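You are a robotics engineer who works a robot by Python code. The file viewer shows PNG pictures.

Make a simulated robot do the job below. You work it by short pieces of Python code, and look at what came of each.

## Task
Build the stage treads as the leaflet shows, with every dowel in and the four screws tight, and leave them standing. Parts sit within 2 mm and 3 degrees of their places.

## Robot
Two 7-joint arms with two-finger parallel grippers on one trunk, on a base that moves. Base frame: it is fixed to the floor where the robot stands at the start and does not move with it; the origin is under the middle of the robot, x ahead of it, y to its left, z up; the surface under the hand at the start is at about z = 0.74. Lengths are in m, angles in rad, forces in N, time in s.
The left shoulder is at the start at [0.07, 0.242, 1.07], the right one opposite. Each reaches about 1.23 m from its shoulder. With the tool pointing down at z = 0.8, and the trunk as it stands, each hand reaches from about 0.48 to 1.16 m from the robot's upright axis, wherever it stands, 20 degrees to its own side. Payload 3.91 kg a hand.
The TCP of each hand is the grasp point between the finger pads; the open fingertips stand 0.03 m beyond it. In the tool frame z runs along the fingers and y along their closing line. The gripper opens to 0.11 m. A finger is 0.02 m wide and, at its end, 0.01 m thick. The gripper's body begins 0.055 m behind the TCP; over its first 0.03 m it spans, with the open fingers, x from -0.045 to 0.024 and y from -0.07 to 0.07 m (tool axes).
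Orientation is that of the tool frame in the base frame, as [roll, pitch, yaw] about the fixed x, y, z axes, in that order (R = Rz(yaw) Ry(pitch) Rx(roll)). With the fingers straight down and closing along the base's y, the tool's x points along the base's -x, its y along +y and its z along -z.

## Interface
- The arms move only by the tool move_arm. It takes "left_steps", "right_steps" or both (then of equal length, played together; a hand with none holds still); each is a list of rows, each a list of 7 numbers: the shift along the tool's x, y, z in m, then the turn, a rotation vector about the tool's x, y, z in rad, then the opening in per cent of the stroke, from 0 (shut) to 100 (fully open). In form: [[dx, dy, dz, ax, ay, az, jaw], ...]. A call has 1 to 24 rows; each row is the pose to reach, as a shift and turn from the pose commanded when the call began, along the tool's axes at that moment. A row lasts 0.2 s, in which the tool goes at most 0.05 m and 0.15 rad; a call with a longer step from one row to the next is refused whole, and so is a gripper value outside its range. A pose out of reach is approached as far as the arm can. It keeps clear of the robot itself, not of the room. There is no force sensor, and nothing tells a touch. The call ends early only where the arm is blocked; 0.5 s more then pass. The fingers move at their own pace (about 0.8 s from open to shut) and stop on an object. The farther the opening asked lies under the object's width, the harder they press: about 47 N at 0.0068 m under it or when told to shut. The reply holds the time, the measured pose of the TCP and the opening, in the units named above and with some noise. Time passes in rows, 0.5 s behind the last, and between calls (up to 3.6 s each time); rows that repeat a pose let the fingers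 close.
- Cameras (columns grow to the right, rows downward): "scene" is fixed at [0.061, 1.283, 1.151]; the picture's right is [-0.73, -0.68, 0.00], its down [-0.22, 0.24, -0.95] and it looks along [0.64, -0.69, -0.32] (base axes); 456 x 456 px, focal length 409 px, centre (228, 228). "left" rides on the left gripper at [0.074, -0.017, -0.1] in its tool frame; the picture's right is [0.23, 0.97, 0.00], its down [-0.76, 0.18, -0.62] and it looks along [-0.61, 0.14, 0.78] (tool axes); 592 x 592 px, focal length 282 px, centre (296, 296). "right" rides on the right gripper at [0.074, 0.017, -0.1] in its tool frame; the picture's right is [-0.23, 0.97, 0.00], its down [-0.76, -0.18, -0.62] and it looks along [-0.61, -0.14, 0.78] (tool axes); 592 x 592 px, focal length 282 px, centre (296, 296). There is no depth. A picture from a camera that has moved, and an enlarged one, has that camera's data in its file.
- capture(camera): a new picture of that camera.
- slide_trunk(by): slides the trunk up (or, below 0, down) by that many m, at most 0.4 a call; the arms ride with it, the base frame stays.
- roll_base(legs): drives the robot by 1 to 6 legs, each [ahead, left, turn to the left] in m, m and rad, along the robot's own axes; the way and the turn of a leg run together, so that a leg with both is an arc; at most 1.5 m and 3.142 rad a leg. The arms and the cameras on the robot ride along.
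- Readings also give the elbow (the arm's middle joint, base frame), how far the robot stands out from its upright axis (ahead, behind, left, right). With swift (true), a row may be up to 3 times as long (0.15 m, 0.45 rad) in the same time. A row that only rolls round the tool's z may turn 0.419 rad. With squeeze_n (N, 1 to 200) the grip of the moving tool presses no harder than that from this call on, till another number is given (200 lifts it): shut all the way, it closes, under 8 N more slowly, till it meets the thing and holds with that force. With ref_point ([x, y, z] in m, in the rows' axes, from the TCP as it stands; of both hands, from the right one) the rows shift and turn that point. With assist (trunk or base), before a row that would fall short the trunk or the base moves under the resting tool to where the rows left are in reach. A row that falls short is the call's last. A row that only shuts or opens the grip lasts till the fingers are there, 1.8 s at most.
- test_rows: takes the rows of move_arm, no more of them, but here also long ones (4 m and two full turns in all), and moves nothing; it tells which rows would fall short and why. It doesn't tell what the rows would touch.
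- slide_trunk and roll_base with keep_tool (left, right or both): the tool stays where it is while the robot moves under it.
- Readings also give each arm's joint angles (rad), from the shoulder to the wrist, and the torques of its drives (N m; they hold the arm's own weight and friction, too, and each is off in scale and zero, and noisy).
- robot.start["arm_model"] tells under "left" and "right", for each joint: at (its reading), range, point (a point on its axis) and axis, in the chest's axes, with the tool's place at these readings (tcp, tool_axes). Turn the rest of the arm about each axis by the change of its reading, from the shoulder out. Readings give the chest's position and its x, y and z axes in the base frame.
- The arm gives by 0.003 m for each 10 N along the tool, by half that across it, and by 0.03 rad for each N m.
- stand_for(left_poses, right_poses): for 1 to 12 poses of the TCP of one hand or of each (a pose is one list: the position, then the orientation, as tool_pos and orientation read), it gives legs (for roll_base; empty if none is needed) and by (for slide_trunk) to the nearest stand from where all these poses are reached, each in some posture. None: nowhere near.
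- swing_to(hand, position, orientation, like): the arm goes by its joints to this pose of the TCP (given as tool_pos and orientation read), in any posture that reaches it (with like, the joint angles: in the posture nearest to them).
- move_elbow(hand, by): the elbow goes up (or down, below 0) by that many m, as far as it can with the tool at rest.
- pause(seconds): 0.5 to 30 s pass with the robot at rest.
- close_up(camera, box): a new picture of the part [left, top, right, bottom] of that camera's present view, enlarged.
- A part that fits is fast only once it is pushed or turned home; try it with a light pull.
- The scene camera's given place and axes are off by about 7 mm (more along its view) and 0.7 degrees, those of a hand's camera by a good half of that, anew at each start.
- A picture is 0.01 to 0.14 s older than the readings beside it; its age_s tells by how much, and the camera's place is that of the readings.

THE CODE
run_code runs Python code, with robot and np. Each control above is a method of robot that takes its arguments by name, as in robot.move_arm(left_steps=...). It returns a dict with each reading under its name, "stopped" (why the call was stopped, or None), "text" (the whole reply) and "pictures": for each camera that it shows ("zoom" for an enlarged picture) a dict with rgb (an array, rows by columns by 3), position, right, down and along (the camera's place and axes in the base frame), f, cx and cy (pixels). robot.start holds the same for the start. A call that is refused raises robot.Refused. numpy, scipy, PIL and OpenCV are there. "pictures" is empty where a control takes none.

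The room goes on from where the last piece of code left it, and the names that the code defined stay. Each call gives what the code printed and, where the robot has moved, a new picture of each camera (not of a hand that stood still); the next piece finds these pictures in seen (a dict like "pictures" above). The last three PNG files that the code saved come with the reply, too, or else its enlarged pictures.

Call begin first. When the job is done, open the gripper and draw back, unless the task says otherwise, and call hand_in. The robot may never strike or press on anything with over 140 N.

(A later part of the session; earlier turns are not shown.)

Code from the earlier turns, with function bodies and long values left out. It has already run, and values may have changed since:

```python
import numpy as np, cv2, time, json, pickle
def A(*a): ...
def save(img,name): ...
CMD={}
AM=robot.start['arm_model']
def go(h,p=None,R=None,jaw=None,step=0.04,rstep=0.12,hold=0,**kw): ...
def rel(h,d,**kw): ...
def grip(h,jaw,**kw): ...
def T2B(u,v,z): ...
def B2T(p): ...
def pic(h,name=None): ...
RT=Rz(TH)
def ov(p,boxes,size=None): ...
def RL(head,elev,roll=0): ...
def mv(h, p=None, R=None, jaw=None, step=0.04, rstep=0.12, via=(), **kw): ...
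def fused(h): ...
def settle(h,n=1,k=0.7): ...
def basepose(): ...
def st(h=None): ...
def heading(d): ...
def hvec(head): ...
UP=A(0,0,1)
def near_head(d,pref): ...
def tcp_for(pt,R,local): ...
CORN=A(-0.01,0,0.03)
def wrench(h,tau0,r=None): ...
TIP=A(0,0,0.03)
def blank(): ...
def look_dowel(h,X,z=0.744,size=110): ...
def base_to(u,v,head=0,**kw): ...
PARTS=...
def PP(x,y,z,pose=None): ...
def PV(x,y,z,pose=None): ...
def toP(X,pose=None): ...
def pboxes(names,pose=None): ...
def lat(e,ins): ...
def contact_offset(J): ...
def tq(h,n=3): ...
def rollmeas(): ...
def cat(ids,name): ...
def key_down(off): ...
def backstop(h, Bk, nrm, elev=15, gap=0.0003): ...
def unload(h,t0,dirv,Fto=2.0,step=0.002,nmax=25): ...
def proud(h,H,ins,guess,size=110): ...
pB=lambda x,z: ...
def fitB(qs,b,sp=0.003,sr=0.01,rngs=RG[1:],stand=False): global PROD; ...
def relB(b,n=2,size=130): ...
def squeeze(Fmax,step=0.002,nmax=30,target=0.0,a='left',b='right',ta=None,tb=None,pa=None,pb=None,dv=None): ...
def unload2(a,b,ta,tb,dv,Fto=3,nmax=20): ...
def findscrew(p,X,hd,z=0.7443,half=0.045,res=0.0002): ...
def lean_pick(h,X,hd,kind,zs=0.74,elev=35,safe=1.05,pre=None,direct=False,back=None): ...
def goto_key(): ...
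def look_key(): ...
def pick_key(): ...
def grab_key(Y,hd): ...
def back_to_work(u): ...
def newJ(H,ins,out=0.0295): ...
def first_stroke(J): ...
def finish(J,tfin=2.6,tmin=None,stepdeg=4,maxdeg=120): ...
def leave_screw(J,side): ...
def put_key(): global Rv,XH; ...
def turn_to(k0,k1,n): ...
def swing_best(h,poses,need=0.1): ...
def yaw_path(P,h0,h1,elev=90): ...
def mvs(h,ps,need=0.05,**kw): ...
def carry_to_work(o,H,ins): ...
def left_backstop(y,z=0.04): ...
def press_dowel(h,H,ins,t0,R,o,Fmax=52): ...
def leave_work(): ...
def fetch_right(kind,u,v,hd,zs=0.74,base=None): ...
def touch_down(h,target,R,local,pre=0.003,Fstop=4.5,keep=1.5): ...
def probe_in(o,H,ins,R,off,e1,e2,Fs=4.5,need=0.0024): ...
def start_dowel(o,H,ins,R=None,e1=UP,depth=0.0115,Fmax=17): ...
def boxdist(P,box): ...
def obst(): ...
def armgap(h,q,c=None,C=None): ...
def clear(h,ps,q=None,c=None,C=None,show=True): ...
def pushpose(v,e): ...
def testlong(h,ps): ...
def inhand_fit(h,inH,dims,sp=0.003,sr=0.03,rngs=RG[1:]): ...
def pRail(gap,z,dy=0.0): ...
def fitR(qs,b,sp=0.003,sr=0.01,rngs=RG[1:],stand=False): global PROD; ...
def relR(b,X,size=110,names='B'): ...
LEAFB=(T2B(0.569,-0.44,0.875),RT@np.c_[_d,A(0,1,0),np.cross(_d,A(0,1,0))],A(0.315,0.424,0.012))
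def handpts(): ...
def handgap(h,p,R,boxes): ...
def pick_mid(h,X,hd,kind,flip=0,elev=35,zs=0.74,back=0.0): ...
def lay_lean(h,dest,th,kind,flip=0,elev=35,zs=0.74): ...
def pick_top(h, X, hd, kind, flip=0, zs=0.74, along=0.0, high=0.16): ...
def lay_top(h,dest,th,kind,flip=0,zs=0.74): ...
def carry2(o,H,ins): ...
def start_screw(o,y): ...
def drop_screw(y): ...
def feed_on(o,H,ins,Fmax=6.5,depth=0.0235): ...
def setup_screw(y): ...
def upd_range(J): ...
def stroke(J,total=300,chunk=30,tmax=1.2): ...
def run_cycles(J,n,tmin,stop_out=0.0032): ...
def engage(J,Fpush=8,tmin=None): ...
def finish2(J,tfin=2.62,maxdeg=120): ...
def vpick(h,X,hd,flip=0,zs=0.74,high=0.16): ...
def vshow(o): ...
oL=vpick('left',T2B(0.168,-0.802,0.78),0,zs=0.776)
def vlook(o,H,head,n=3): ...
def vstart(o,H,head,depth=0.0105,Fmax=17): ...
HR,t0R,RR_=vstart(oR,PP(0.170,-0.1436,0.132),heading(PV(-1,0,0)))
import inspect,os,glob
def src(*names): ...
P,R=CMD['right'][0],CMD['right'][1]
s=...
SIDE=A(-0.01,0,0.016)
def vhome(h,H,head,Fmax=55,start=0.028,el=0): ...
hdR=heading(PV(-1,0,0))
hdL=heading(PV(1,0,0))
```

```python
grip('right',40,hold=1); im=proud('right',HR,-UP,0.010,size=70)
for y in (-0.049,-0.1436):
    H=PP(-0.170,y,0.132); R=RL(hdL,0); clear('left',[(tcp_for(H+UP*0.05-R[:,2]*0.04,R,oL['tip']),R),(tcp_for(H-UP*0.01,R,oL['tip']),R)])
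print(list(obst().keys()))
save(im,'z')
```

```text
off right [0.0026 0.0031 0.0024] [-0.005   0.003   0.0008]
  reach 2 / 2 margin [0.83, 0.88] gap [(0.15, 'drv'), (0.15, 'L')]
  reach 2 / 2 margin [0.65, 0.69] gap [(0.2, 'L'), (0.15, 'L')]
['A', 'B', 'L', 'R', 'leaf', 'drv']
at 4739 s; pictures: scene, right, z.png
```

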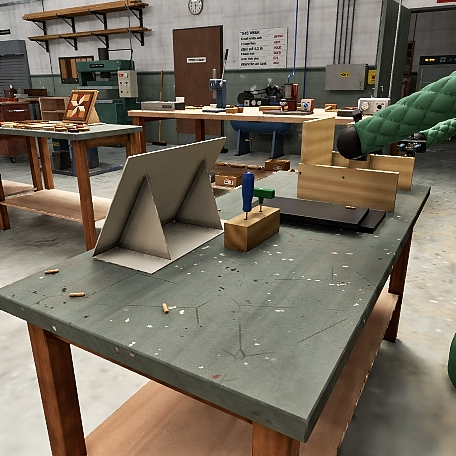

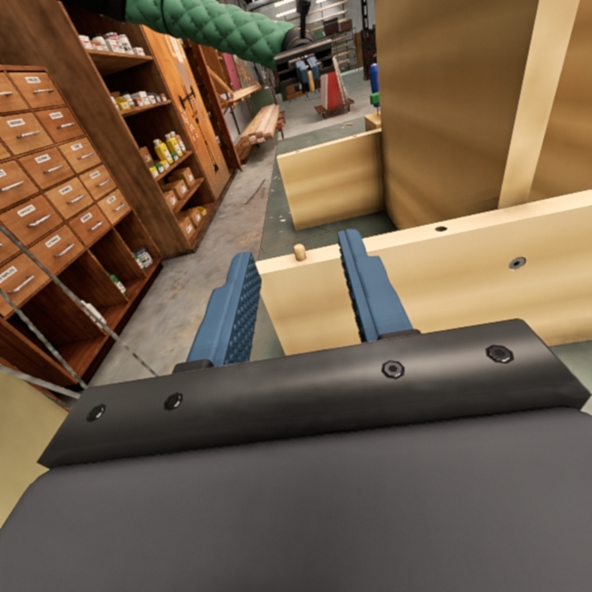

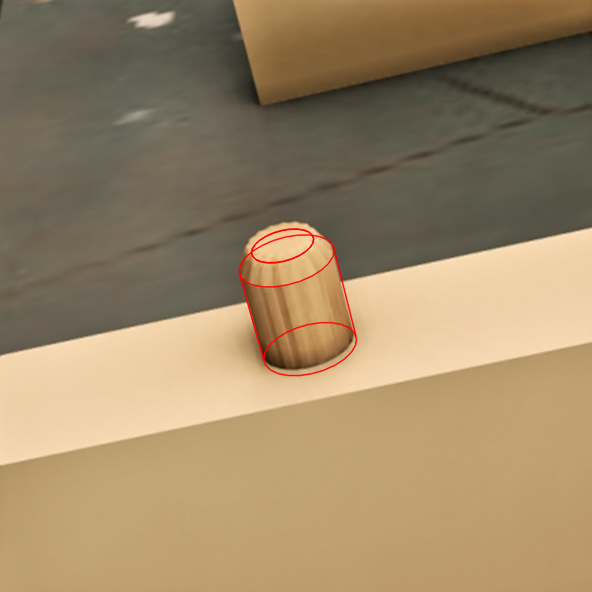

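```python
rel('right',-RL(hdR,0)[:,2]*0.05+UP*0.05,verbose=False)
HL,t0L,RL_=vstart(oL,PP(-0.170,-0.1436,0.132),hdL)
print(np.round(toP(HL),4))
```

```text
hole [0.7 0.6 0. ] spread [0.  0.1 0. ]
  probe (0, 0) -3.1/0 -3.1/-1 -1.6/0 -1.3/0 -1.0/4 -1.5/7
  probe (1.2, 0) -3.3/-0 -3.0/0 -1.2/0 -0.6/2 -0.6/5
  probe (-1.2, 0) -3.6/0 -3.2/0 -1.4/0 -0.9/0 -0.4/-1 1.1/-1 2.9/1 3.1/3 4.1/4
  feed 4.4/7/3 5.3/8/1 5.8/9/0 6.2/10/2 7.4/12/3 8.1/14/2 9.4/15/2 10.2/15/2 10.8/17/3
[-0.1704 -0.1431  0.132 ]
at 4766 s; pictures: scene, right, left, z.png
```

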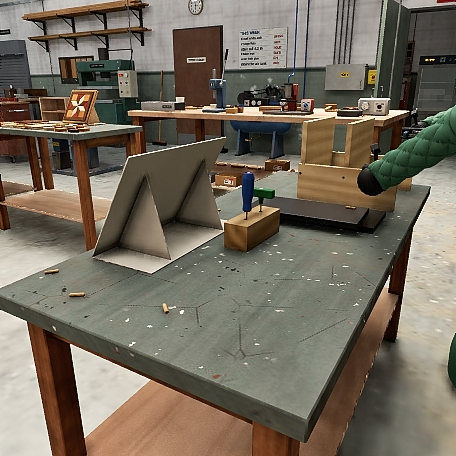

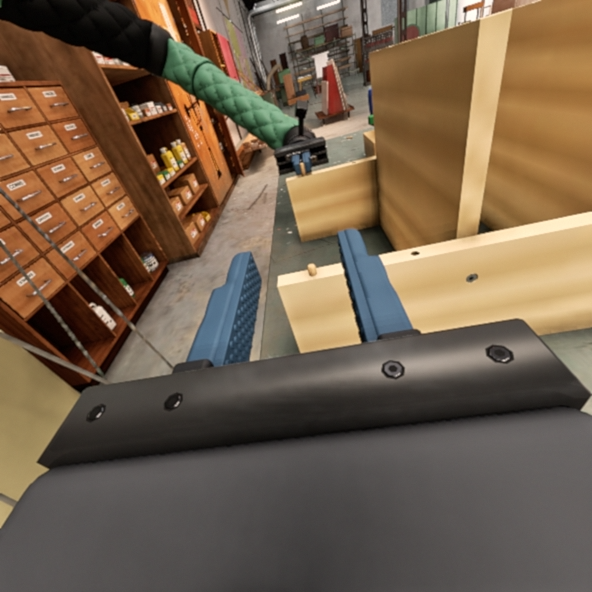

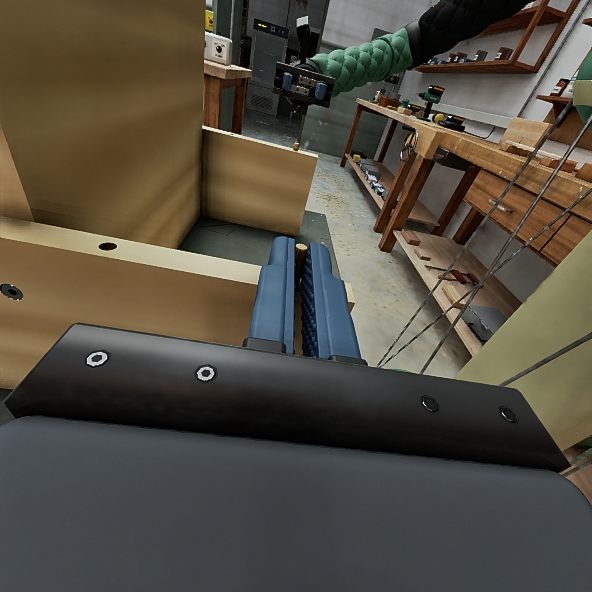

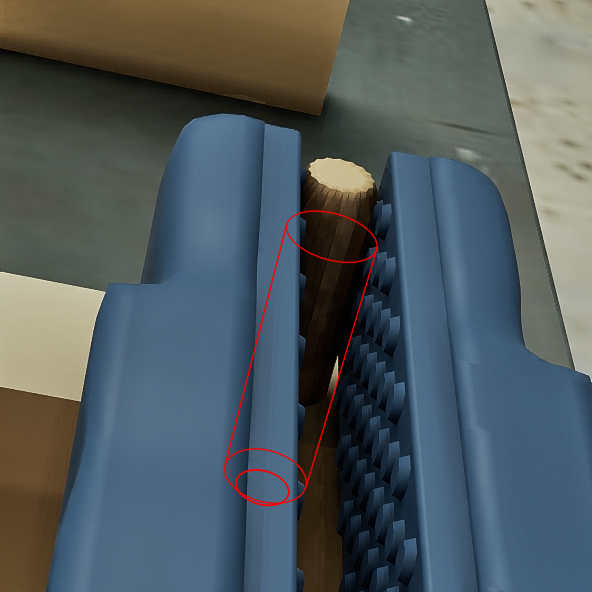

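```python
s='''
def vfinish(h,H,t0,head):
    unload(h,t0,-UP); grip(h,22,hold=1); R=RL(head,0); rel(h,-R[:,2]*0.06+UP*0.002,step=0.015,verbose=False)
    a=proud(h,H,-UP,0.022); vhome(h,H,head); grip(h,40,hold=1,verbose=False); b=proud(h,H,-UP,0.010,size=70); save(np.hstack([a,b]),'z')
'''
open('/workdir/lib18.py','a').write(s); exec(compile(open('/workdir/lib18.py').read(),'/workdir/lib18.py','exec'))
vfinish('left',HL,t0L,hdL)
```

```text
home 26.1/0/0 23.6/-0/1 22.7/-1/0 22.2/5/1 22.4/11/3 20.7/18/4 19.9/20/4 17.7/26/6 16.9/28/6 15.6/30/6 14.9/33/7 13.5/36/7 11.9/39/8 11.3/40/6 10.7/44/6 9.6/45/8 9.5/51/9 9.5/54/9 9.6/58/10
at 4788 s; pictures: scene, left, z.png
```

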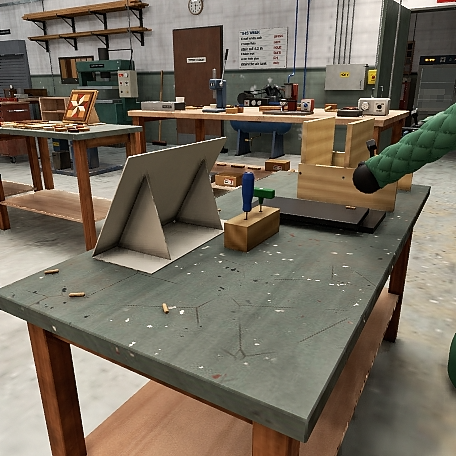

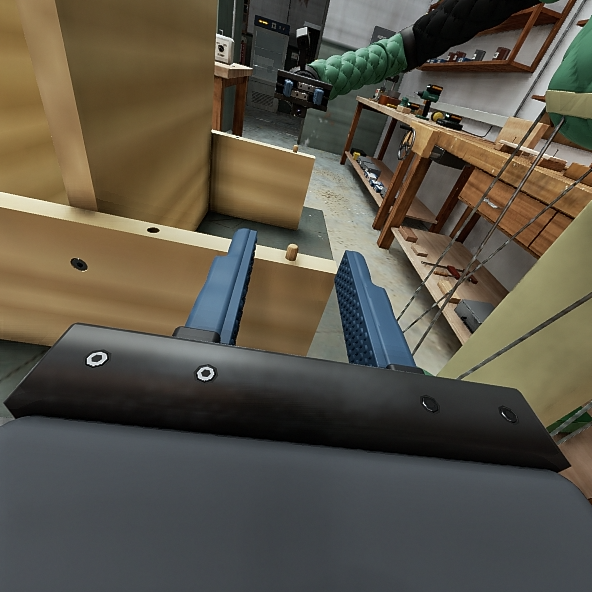

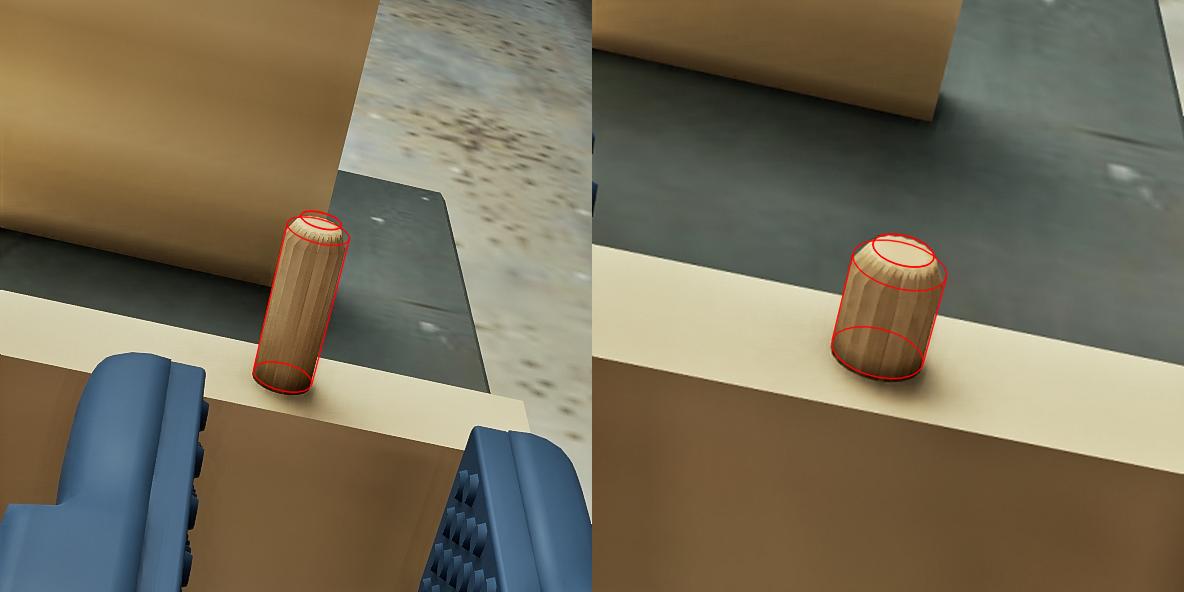

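```python
X=T2B(0.173,-0.854,0.78)
P,R=CMD['left'][:2]
ps=[(P+UP*0.08-R[:,2]*0.05,R),(T2B(0.15,-0.87,0.99),RL(-60,45)),(T2B(0.17,-0.854,0.98),RL(0,90))]
clear('left',ps+[(tcp_for(X,RL(0,90),TIP),RL(0,90))])
print([handgap('left',p,r,pboxes('ABLR')) for p,r in ps])
blank()
```

```text
reach 4 / 4 margin [0.68, 0.44, 0.48, 0.63] gap [(0.18, 'drv'), (0.28, 'drv'), (0.19, 'A'), (0.14, 'A')]
[[0.184, 0.225, 0.239], [0.215, 0.238, 0.206], [0.125, 0.158, 0.184]]
at 4788 s; pictures: none, as the robot has not moved
```

```python
mvs('left',ps)
oL=vpick('left',X,0,zs=0.776); oL['tip'][0]+=0.001; print(oL['tip']); z=vshow(oL)
```

```text
touch [0.7, -1.9, -4.8] -3.1
  dowel at [ 0.1737 -0.8584  0.78  ] 3.7 touch -0.3 w 0.0062 ax -9.0
[-0.023  0.     0.026]
at 4806 s; pictures: scene, left, z.png
```

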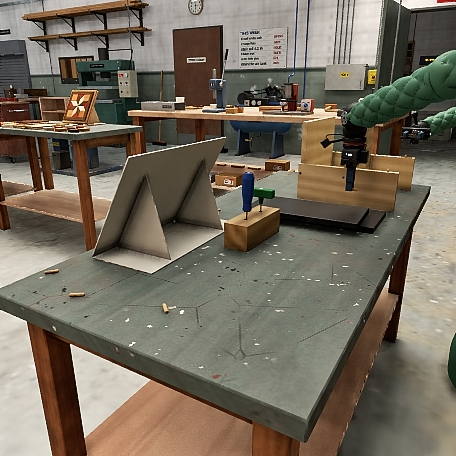

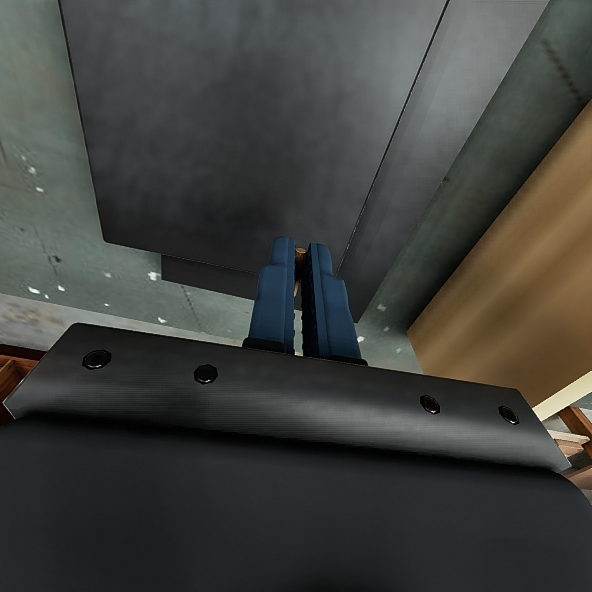

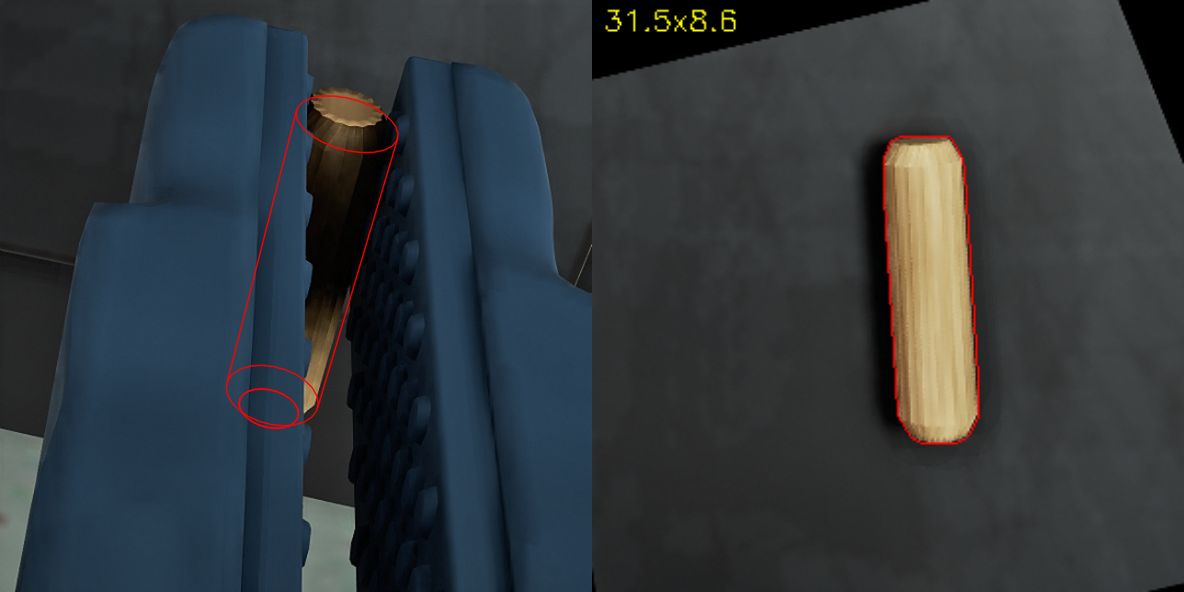

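```python
mvs('left',[(T2B(0.17,-0.854,0.98),RL(0,90)),(T2B(0.15,-0.87,0.99),RL(-60,45)),(T2B(0.16,-0.92,0.97),RL(-90,10))])
HL2,t0L,RL_=vstart(oL,PP(-0.170,-0.049,0.132),hdL)
print(np.round(toP(HL2),4))
```

```text
hole [0.7 0.7 0. ] spread [0. 0. 0.]
  probe (0, 0) -0.9/0 -0.5/0 -0.7/1 -0.7/0 -0.6/1 1.7/3 1.9/5
  probe (1.2, 0) -1.7/0 -1.5/-0 -1.0/-0 0.8/2 1.4/4 2.5/3 2.8/6
  feed 4.5/3/2 4.9/5/3 5.9/7/3 6.1/10/3 7.2/9/4 7.7/12/3 9.8/10/0 10.0/12/1 10.4/12/1 12.6/13/0
[-0.1705 -0.0485  0.132 ]
at 4833 s; pictures: scene, right, left, z.png
```

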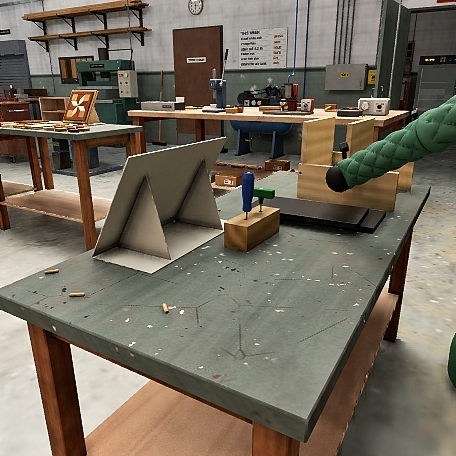

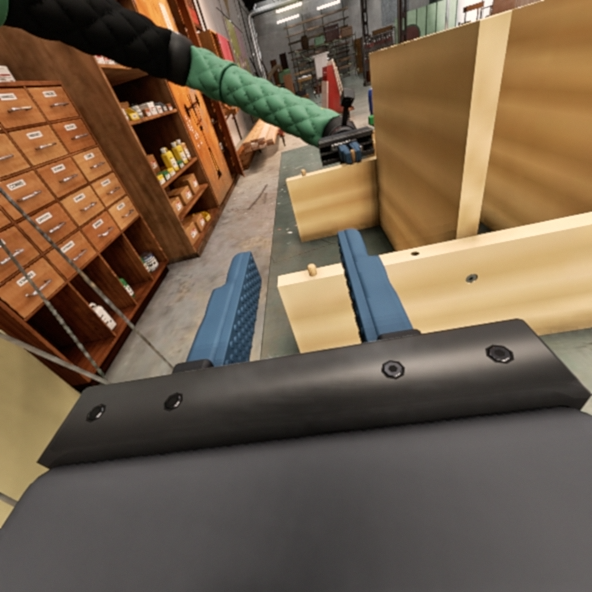

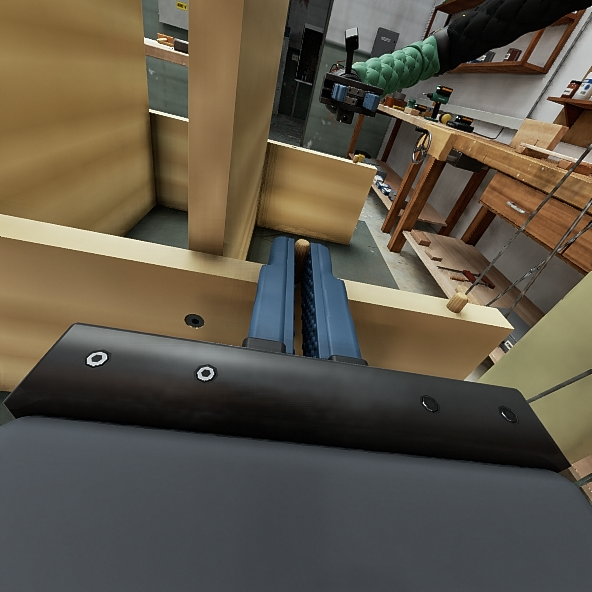

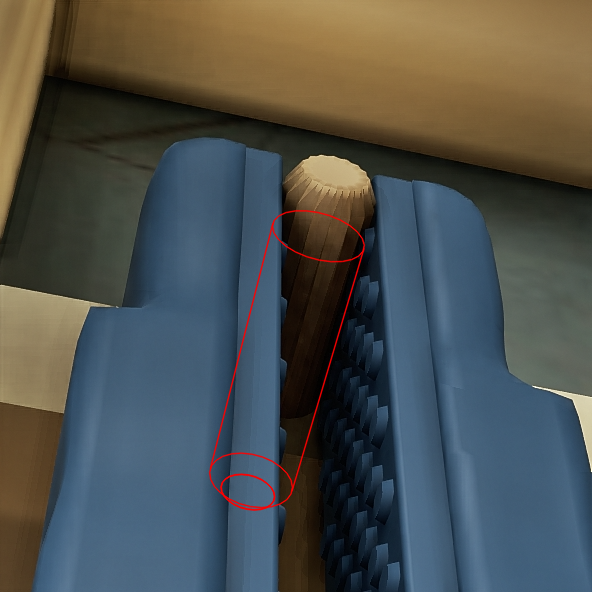

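```python
vfinish('left',HL2,t0L,hdL)
```

```text
home 25.9/1/1 24.0/0/1 22.2/2/1 22.1/8/0 21.9/11/1 21.3/16/1 20.1/19/2 20.0/21/2 18.2/25/3 17.1/28/2 16.0/31/0 15.2/33/2 13.0/36/2 12.5/38/3 11.5/41/1 10.5/42/5 10.8/46/5 10.5/50/6 10.6/49/6 9.2/54/6 9.7/56/3
at 4856 s; pictures: scene, right, left, z.png
```

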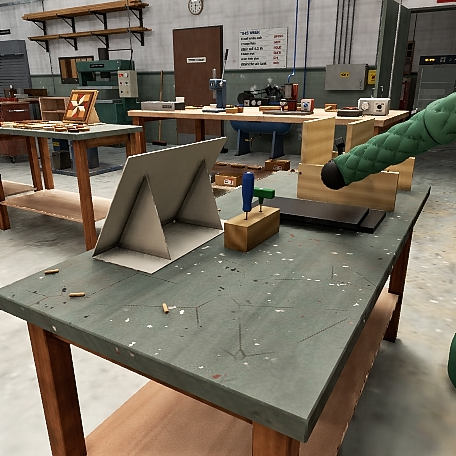

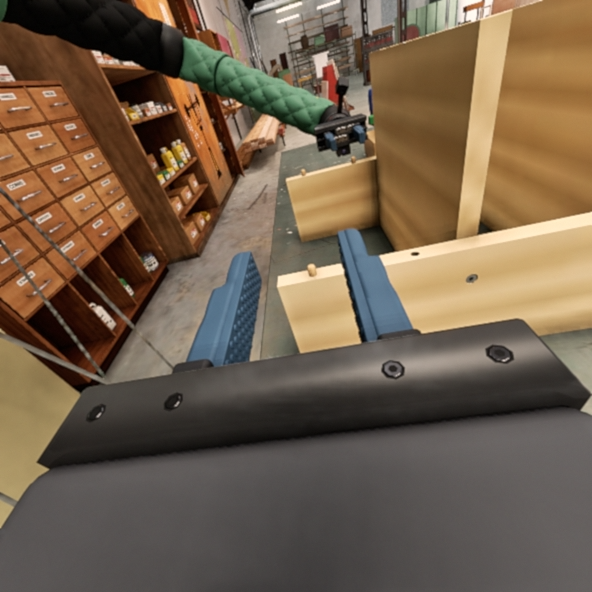

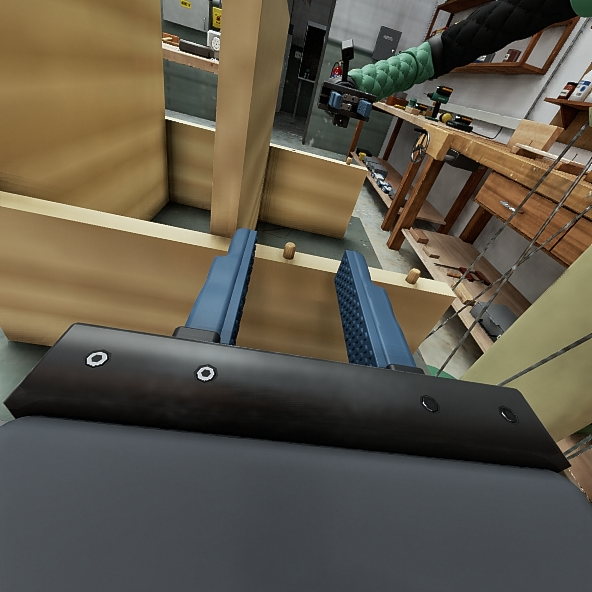

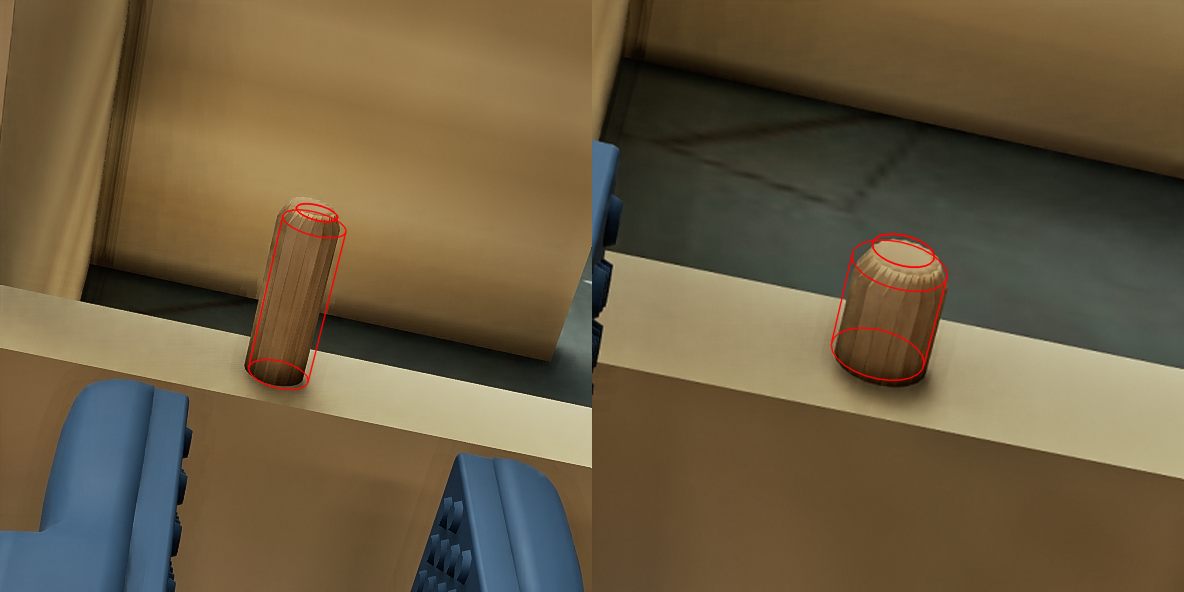

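```python
import re
txt=''.join(open('/workdir/lib%d.py'%i).read()+'\n' for i in range(18))
def tsrc(*names):
    for n in names:
        m=list(re.finditer(r'^def %s\(.*?(?=^\S)'%n,txt+'\n#',re.S|re.M))
        print(m[-1].group(0).rstrip() if m else n+' not found')
tsrc('plan','cb','follow','ik','okpath','qmargin','swing_best','yaw_path','obst','trunk','drive','swing')
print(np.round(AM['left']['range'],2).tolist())
blank()
```

```text
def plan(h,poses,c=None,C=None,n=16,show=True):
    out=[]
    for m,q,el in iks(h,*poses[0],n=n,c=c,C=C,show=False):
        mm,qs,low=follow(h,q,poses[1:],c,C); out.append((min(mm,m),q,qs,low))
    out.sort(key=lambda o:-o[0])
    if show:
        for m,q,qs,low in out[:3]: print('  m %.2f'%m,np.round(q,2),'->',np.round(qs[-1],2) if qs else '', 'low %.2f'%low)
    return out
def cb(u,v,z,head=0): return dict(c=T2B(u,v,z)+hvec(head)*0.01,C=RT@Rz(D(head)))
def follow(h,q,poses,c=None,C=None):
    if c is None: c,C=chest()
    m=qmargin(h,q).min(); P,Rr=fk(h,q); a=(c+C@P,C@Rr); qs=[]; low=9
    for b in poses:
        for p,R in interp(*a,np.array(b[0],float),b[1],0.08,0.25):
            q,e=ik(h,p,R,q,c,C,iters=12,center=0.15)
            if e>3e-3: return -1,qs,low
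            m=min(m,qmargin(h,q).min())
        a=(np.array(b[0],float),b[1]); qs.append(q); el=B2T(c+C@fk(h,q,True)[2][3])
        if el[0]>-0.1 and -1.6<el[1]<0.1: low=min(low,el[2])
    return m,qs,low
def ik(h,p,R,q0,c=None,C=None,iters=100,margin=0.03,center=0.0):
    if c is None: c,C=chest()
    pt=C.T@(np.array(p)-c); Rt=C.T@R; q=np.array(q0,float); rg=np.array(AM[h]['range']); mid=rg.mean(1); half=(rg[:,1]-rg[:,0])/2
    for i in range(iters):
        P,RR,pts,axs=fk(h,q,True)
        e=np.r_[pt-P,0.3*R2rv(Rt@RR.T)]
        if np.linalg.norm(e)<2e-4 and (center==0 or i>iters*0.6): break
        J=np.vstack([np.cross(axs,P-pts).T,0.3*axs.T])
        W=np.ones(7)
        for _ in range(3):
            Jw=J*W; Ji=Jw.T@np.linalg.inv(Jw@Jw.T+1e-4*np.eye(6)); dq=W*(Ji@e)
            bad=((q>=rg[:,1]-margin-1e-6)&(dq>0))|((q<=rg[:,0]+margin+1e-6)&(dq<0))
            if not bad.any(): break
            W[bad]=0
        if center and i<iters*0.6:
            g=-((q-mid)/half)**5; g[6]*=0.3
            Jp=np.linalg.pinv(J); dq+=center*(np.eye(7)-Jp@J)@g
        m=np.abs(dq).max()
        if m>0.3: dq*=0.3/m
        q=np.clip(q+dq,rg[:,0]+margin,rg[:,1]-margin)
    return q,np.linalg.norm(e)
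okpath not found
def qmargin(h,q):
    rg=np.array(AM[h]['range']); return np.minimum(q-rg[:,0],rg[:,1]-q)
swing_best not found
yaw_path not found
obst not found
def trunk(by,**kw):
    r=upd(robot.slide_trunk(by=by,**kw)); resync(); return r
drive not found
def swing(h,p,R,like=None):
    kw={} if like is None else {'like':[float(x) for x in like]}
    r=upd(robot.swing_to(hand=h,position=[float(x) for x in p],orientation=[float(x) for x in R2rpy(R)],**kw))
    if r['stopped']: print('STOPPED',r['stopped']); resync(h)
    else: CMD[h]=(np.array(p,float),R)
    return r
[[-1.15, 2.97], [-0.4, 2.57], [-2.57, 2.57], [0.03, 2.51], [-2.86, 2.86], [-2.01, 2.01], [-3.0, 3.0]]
at 4856 s; pictures: none, as the robot has not moved
```

```python
tsrc('pboxes','fitprod','fitboxes','refit','refit3','flatbox','held','tool_for','lowest','inhand_fit','quad','zat','intool','ov','lower','touch_down')
blank()
```

```text
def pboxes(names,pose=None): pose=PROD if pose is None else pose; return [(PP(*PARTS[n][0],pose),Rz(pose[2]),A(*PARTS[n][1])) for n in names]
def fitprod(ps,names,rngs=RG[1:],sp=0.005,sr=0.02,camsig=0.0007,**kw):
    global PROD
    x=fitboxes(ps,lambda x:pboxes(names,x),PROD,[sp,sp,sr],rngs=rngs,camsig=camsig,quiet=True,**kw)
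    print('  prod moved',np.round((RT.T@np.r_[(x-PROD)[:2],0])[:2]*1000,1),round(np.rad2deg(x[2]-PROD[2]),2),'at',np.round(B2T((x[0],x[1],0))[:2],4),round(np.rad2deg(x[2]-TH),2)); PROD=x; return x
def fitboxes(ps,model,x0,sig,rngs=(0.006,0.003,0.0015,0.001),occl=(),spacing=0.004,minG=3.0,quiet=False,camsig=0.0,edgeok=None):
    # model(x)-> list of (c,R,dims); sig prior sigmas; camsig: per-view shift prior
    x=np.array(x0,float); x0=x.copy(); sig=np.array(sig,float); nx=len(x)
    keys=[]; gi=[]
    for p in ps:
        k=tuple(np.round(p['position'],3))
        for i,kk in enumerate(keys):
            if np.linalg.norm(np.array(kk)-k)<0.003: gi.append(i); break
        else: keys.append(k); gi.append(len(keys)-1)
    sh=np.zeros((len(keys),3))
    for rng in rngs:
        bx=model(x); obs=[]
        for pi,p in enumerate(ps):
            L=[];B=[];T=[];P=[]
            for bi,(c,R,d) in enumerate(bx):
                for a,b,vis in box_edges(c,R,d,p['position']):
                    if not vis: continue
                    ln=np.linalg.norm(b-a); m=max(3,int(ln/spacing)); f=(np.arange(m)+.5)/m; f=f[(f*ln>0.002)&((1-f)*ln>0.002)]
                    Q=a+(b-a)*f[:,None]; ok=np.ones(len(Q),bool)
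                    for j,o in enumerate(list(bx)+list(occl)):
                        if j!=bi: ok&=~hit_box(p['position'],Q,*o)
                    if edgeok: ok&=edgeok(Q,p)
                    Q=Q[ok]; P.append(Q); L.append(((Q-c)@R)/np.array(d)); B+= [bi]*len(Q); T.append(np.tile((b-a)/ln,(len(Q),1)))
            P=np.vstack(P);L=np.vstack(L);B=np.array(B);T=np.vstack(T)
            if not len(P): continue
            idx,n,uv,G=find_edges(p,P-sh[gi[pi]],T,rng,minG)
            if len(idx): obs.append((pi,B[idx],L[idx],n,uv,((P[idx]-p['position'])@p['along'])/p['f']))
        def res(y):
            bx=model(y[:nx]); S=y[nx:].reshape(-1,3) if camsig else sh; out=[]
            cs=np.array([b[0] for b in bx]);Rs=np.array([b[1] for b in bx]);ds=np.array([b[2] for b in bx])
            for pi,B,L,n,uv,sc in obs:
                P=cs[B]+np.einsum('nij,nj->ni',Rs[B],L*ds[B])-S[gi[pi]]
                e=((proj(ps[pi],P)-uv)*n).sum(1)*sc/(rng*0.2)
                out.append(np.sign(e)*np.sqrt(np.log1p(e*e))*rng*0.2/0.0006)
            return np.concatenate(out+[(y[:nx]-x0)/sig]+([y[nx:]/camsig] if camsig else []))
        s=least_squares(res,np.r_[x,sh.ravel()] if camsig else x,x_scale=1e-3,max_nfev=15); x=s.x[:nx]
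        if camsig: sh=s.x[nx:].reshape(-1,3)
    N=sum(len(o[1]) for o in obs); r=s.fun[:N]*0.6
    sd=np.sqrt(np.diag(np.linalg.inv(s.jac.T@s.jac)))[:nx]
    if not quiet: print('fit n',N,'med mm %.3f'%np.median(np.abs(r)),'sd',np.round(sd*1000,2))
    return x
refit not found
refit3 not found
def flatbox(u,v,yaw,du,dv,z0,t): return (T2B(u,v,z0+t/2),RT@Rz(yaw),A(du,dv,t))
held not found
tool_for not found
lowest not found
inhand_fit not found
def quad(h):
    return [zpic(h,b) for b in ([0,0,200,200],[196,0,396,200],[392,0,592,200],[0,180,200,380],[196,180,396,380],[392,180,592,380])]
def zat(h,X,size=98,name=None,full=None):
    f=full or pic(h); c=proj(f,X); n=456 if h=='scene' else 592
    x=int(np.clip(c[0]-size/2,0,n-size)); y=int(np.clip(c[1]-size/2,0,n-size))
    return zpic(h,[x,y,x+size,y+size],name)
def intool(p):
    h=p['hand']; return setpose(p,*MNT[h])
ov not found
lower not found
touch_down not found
at 4856 s; pictures: none, as the robot has not moved
```

```python
txt+=''.join(open(f).read()+'\n' for f in sorted(glob.glob('/workdir/cat*.txt')))
tsrc('okpath','swing_best','yaw_path','obst','drive','refit','refit3','held','tool_for','lowest','inhand_fit','ov','lower','touch_down','settle')
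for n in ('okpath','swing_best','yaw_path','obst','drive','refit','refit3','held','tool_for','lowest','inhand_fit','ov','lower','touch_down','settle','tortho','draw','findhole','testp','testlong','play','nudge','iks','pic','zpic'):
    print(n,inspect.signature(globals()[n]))
print(PARTS)
blank()
```

```text
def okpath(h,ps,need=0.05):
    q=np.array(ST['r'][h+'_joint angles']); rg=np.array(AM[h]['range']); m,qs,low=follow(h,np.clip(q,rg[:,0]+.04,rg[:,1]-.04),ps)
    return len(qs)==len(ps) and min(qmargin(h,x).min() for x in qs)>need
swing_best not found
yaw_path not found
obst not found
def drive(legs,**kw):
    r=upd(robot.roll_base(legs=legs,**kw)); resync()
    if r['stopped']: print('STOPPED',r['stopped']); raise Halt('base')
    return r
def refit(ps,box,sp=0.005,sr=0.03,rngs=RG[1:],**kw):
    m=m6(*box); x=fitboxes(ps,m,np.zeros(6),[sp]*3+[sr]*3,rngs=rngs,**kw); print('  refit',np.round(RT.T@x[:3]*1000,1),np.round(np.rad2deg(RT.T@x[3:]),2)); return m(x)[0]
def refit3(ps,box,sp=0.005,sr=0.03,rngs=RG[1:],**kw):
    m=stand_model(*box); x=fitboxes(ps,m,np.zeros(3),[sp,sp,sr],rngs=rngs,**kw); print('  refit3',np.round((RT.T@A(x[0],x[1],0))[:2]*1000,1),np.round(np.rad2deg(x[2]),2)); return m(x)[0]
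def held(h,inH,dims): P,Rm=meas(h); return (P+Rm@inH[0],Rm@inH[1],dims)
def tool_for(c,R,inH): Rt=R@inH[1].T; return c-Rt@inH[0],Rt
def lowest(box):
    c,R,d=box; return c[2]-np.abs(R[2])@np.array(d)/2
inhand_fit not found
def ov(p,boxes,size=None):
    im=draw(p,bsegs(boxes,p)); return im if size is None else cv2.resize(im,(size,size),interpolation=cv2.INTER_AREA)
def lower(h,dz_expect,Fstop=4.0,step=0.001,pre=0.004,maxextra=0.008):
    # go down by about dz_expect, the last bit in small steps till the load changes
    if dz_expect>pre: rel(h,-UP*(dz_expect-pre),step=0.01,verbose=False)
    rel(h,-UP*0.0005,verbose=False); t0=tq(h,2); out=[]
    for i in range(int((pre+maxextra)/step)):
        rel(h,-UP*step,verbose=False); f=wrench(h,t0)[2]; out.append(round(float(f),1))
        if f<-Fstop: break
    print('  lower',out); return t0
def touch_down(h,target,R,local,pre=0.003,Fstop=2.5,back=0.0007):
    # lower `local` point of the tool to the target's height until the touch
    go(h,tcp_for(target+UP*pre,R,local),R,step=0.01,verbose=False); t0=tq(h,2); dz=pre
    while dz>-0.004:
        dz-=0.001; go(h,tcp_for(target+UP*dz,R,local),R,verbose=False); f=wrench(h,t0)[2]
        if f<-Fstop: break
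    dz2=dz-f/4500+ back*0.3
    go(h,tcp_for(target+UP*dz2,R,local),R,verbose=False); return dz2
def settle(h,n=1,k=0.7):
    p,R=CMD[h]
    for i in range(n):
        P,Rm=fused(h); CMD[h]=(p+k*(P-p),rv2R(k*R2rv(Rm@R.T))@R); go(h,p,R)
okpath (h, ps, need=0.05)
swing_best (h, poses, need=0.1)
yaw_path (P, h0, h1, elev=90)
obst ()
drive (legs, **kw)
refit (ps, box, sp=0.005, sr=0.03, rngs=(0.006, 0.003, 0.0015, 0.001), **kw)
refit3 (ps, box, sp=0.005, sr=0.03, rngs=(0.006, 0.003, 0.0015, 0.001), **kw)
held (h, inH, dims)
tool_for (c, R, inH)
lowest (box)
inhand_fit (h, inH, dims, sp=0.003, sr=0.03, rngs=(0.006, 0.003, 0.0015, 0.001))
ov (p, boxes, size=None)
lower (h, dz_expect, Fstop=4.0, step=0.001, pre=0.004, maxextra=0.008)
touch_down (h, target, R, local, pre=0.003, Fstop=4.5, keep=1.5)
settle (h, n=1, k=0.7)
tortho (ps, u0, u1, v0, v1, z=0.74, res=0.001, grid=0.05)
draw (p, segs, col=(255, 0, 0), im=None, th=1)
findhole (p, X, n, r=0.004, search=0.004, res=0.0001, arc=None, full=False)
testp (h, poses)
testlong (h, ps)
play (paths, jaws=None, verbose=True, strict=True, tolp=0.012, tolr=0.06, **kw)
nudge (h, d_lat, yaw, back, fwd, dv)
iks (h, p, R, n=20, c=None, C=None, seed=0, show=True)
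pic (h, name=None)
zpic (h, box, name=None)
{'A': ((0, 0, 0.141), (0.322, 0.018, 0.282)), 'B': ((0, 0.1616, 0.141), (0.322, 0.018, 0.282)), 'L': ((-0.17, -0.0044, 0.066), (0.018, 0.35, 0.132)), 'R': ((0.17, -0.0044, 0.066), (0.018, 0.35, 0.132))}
at 4856 s; pictures: none, as the robot has not moved
```

```python
def up_pose(h,dv,u=0.10,z=1.12,hd=0,el=45):
    b=basepose(); return (T2B(u,b[1]+dv,z),RL(hd,el))
P,R=CMD['left'][:2]; psl=[(P+UP*0.12-R[:,2]*0.03,R),up_pose('left',0.38,hd=-50,el=40)]
P,R=CMD['right'][:2]; psr=[(P+UP*0.10,R),up_pose('right',-0.25,hd=50,el=40)]
clear('left',psl); clear('right',psr)
mvs('left',psl); mvs('right',psr); st()
base_to(-0.40,-0.50,0); st()
for X,hd in ((T2B(0.585,-0.727,0.744),75),(T2B(0.642,-0.758,0.744),55)):
    for th in (hd,hd-180):
        R=RL(th,90); pp=[(T2B(0.35,-0.80,1.10),RL(th/2,70)),(tcp_for(X+UP*0.16,R,TIP),R),(tcp_for(X+UP*0.055-hvec(th)*0.03,R,TIP),R),(tcp_for(X,R,TIP),R)]
        print(th,[handgap('right',p,r,[LEAFB]) for p,r in pp[1:]]); clear('right',pp)
blank()
```

```text
reach 2 / 2 margin [0.8, 0.16] gap [(0.13, 'drv'), (0.33, 'A')]
  reach 2 / 2 margin [0.35, 0.03] gap [(0.3, 'A'), (0.39, 'A')]
Traceback (most recent call last):
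  File "code243", line 6, in <module>
    mvs('left',psl); mvs('right',psr); st()
                     ~~~^^^^^^^^^^^^^
  File "code172", line 4, in mvs
    if not okpath(h,ps,need): raise Halt('path '+testp(h,ps[:3]))
                              ^^^^^^^^^^^^^^^^^^^^^^^^^^^^^^^^^^^
Halt: path every row is in reach
at 4859 s; pictures: scene, left
```

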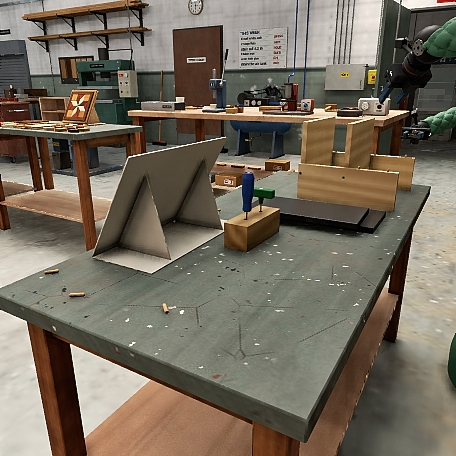

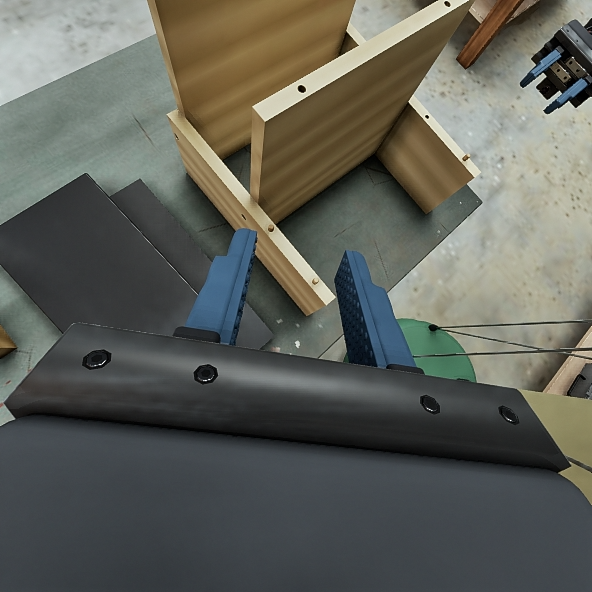

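```python
P,R=CMD['right'][:2]; psr=[(P+UP*0.10,R),(T2B(0.16,-1.55,1.10),RL(70,20)),up_pose('right',-0.25,u=0.22,z=1.17,hd=45,el=45)]
clear('right',psr); mvs('right',psr)
mvs('left',[up_pose('left',0.38,u=0.2,z=1.17,hd=-40,el=45)]); st()
base_to(-0.40,-0.50,0); st()
for X,hd in ((T2B(0.585,-0.727,0.744),75),(T2B(0.642,-0.758,0.744),55)):
    for th in (hd,hd-180):
        R=RL(th,90); pp=[(T2B(0.40,-0.80,1.10),RL(th/2,70)),(tcp_for(X+UP*0.16,R,TIP),R),(tcp_for(X+UP*0.055-hvec(th)*0.03,R,TIP),R),(tcp_for(X,R,TIP),R)]
        print(th,[handgap('right',p,r,[LEAFB]) for p,r in pp[1:]]); clear('right',pp)
blank()
```

```text
reach 3 / 3 margin [0.35, 0.29, 0.27] gap [(0.3, 'A'), (0.35, 'A'), (0.37, 'A')]
left T [ 0.1991 -0.9335  1.1714] z [ 0.54 -0.45 -0.71] x [ 0.54 -0.46  0.7 ] w 0.0446 q [ 1.25  1.46 -1.22  2.24 -1.64  0.84  0.08] elb [-0.3  -0.53  1.29]
right T [ 0.2195 -1.5631  1.1693] z [ 0.5  0.5 -0.7] x [0.5  0.5  0.71] w 0.044 q [ 1.53  1.28 -1.52  2.27 -1.78  0.82  0.29] elb [-0.19 -2.06  1.3 ]
t 4864.4 base [-0.455 -1.312  0.674] chest z 1.3008
base [-0.397 -0.493  0.903]
left T [ 0.2492 -0.1166  1.1718] z [ 0.55 -0.45 -0.71] x [ 0.54 -0.45  0.71] w 0.0446 q [ 1.25  1.46 -1.22  2.24 -1.64  0.84  0.08] elb [-0.25  0.28  1.29]
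right T [ 0.2767 -0.7436  1.1683] z [ 0.5   0.5  -0.71] x [0.5  0.5  0.71] w 0.044 q [ 1.53  1.28 -1.52  2.27 -1.78  0.82  0.29] elb [-0.13 -1.24  1.3 ]
t 4869.5 base [-0.397 -0.493  0.903] chest z 1.3004
75 [[0.036, 0.068, 0.088], [0.066, 0.057, 0.037], [0.044, 0.023, 0.01]]
  reach 4 / 4 margin [0.65, 0.63, 0.74, 0.78] gap [(0.21, 'A'), (0.08, 'leaf'), (0.05, 'leaf'), (0.02, 'leaf')]
-105 [[0.022, 0.068, 0.122], [0.0, 0.016, 0.088], [0.024, 0.023, 0.118]]
  reach 4 / 4 margin [0.38, 0.57, 0.61, 0.66] gap [(0.23, 'A'), (0.08, 'leaf'), (-0.01, 'leaf'), (0.02, 'leaf')]
55 [[0.09, 0.126, 0.161], [0.071, 0.098, 0.113], [0.046, 0.07, 0.09]]
  reach 4 / 4 margin [0.63, 0.62, 0.73, 0.48] gap [(0.21, 'A'), (0.1, 'leaf'), (0.08, 'leaf'), (0.05, 'leaf')]
-125 [[0.09, 0.126, 0.146], [0.045, 0.081, 0.108], [0.03, 0.07, 0.127]]
  reach 4 / 4 margin [0.35, 0.4, 0.49, 0.48] gap [(0.24, 'A'), (0.1, 'leaf'), (0.03, 'leaf'), (0.05, 'leaf')]
at 4870 s; pictures: scene, right, left
```

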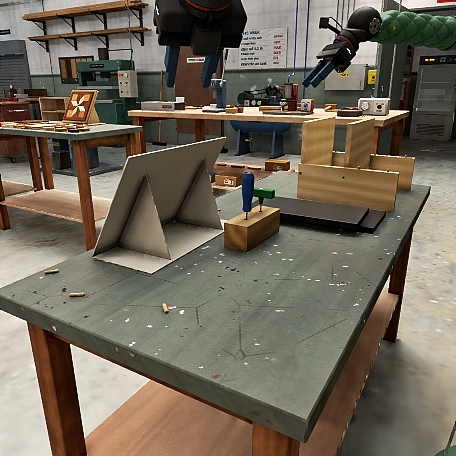

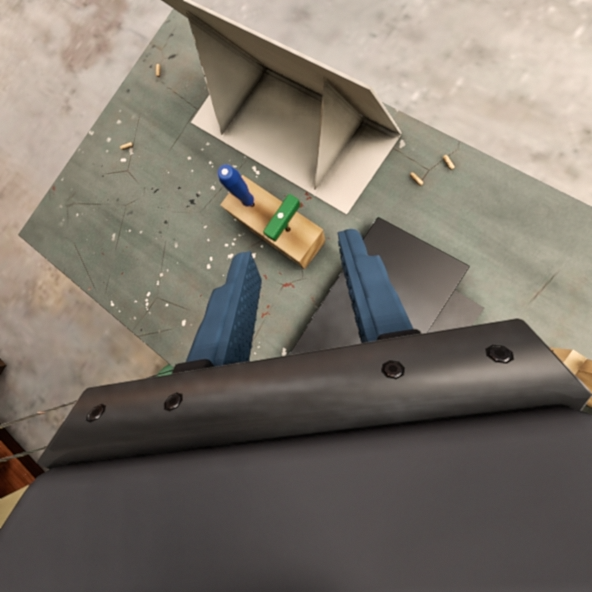

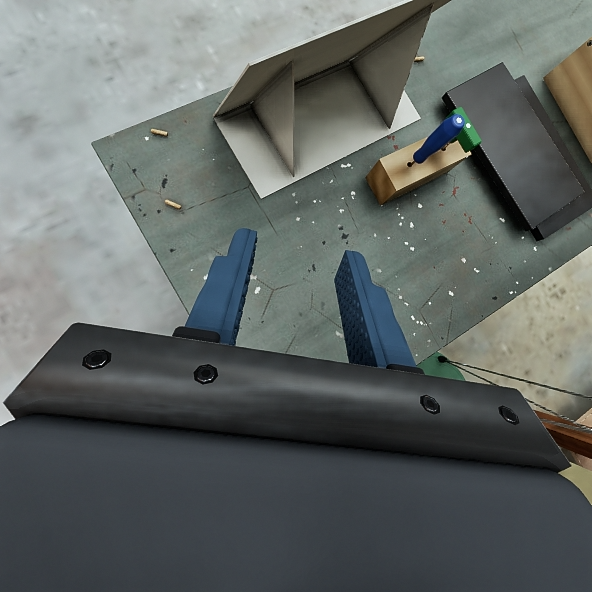

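```python
print(LEAFB[2],np.round(B2T(LEAFB[0]),3))
X=T2B(0.585,-0.727,0.744)
for el in (75,70,65):
    R=RL(75,el); pp=[(T2B(0.48,-0.80,1.05),RL(60,60)),(tcp_for(X+UP*0.12-hvec(75)*0.04,R,CORN),R),(tcp_for(X+UP*0.045-hvec(75)*0.02,R,CORN),R),(tcp_for(X-UP*0.004,R,CORN),R)]
    print(el,[handgap('right',p,r,[LEAFB]) for p,r in pp]); clear('right',pp)
R=RL(75,70); pp=[(T2B(0.48,-0.80,1.05),RL(60,60)),(tcp_for(X+UP*0.12-hvec(75)*0.04,R,CORN),R)]
mvs('right',pp,jaw=26)
f=pic('right'); Y,dv,im=look_dowel('right',X); print(np.round(B2T(Y),4),near_head(dv,75))
save(np.hstack([ov(f,[LEAFB]),cv2.resize(im,(592,592))]),'z')
```

```text
[0.315 0.424 0.012] [ 0.569 -0.44   0.875]
75 [[0.171, 0.21, 0.192], [0.085, 0.099, 0.083], [0.074, 0.07, 0.045], [0.062, 0.048, 0.021]]
  reach 4 / 4 margin [0.91, 0.81, 0.88, 0.9] gap [(0.15, 'A'), (0.1, 'A'), (0.08, 'A'), (0.07, 'leaf')]
70 [[0.171, 0.21, 0.192], [0.093, 0.109, 0.09], [0.082, 0.081, 0.051], [0.07, 0.06, 0.024]]
  reach 4 / 4 margin [0.91, 0.86, 0.92, 0.91] gap [(0.15, 'A'), (0.08, 'A'), (0.06, 'A'), (0.07, 'A')]
65 [[0.171, 0.21, 0.192], [0.101, 0.12, 0.097], [0.09, 0.093, 0.059], [0.078, 0.072, 0.031]]
  reach 4 / 4 margin [0.91, 0.9, 0.96, 0.91] gap [(0.15, 'A'), (0.07, 'A'), (0.05, 'A'), (0.06, 'A')]
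[ 0.5882 -0.7242  0.744 ] 74.53700228793454
at 4873 s; pictures: scene, right, z.png
```

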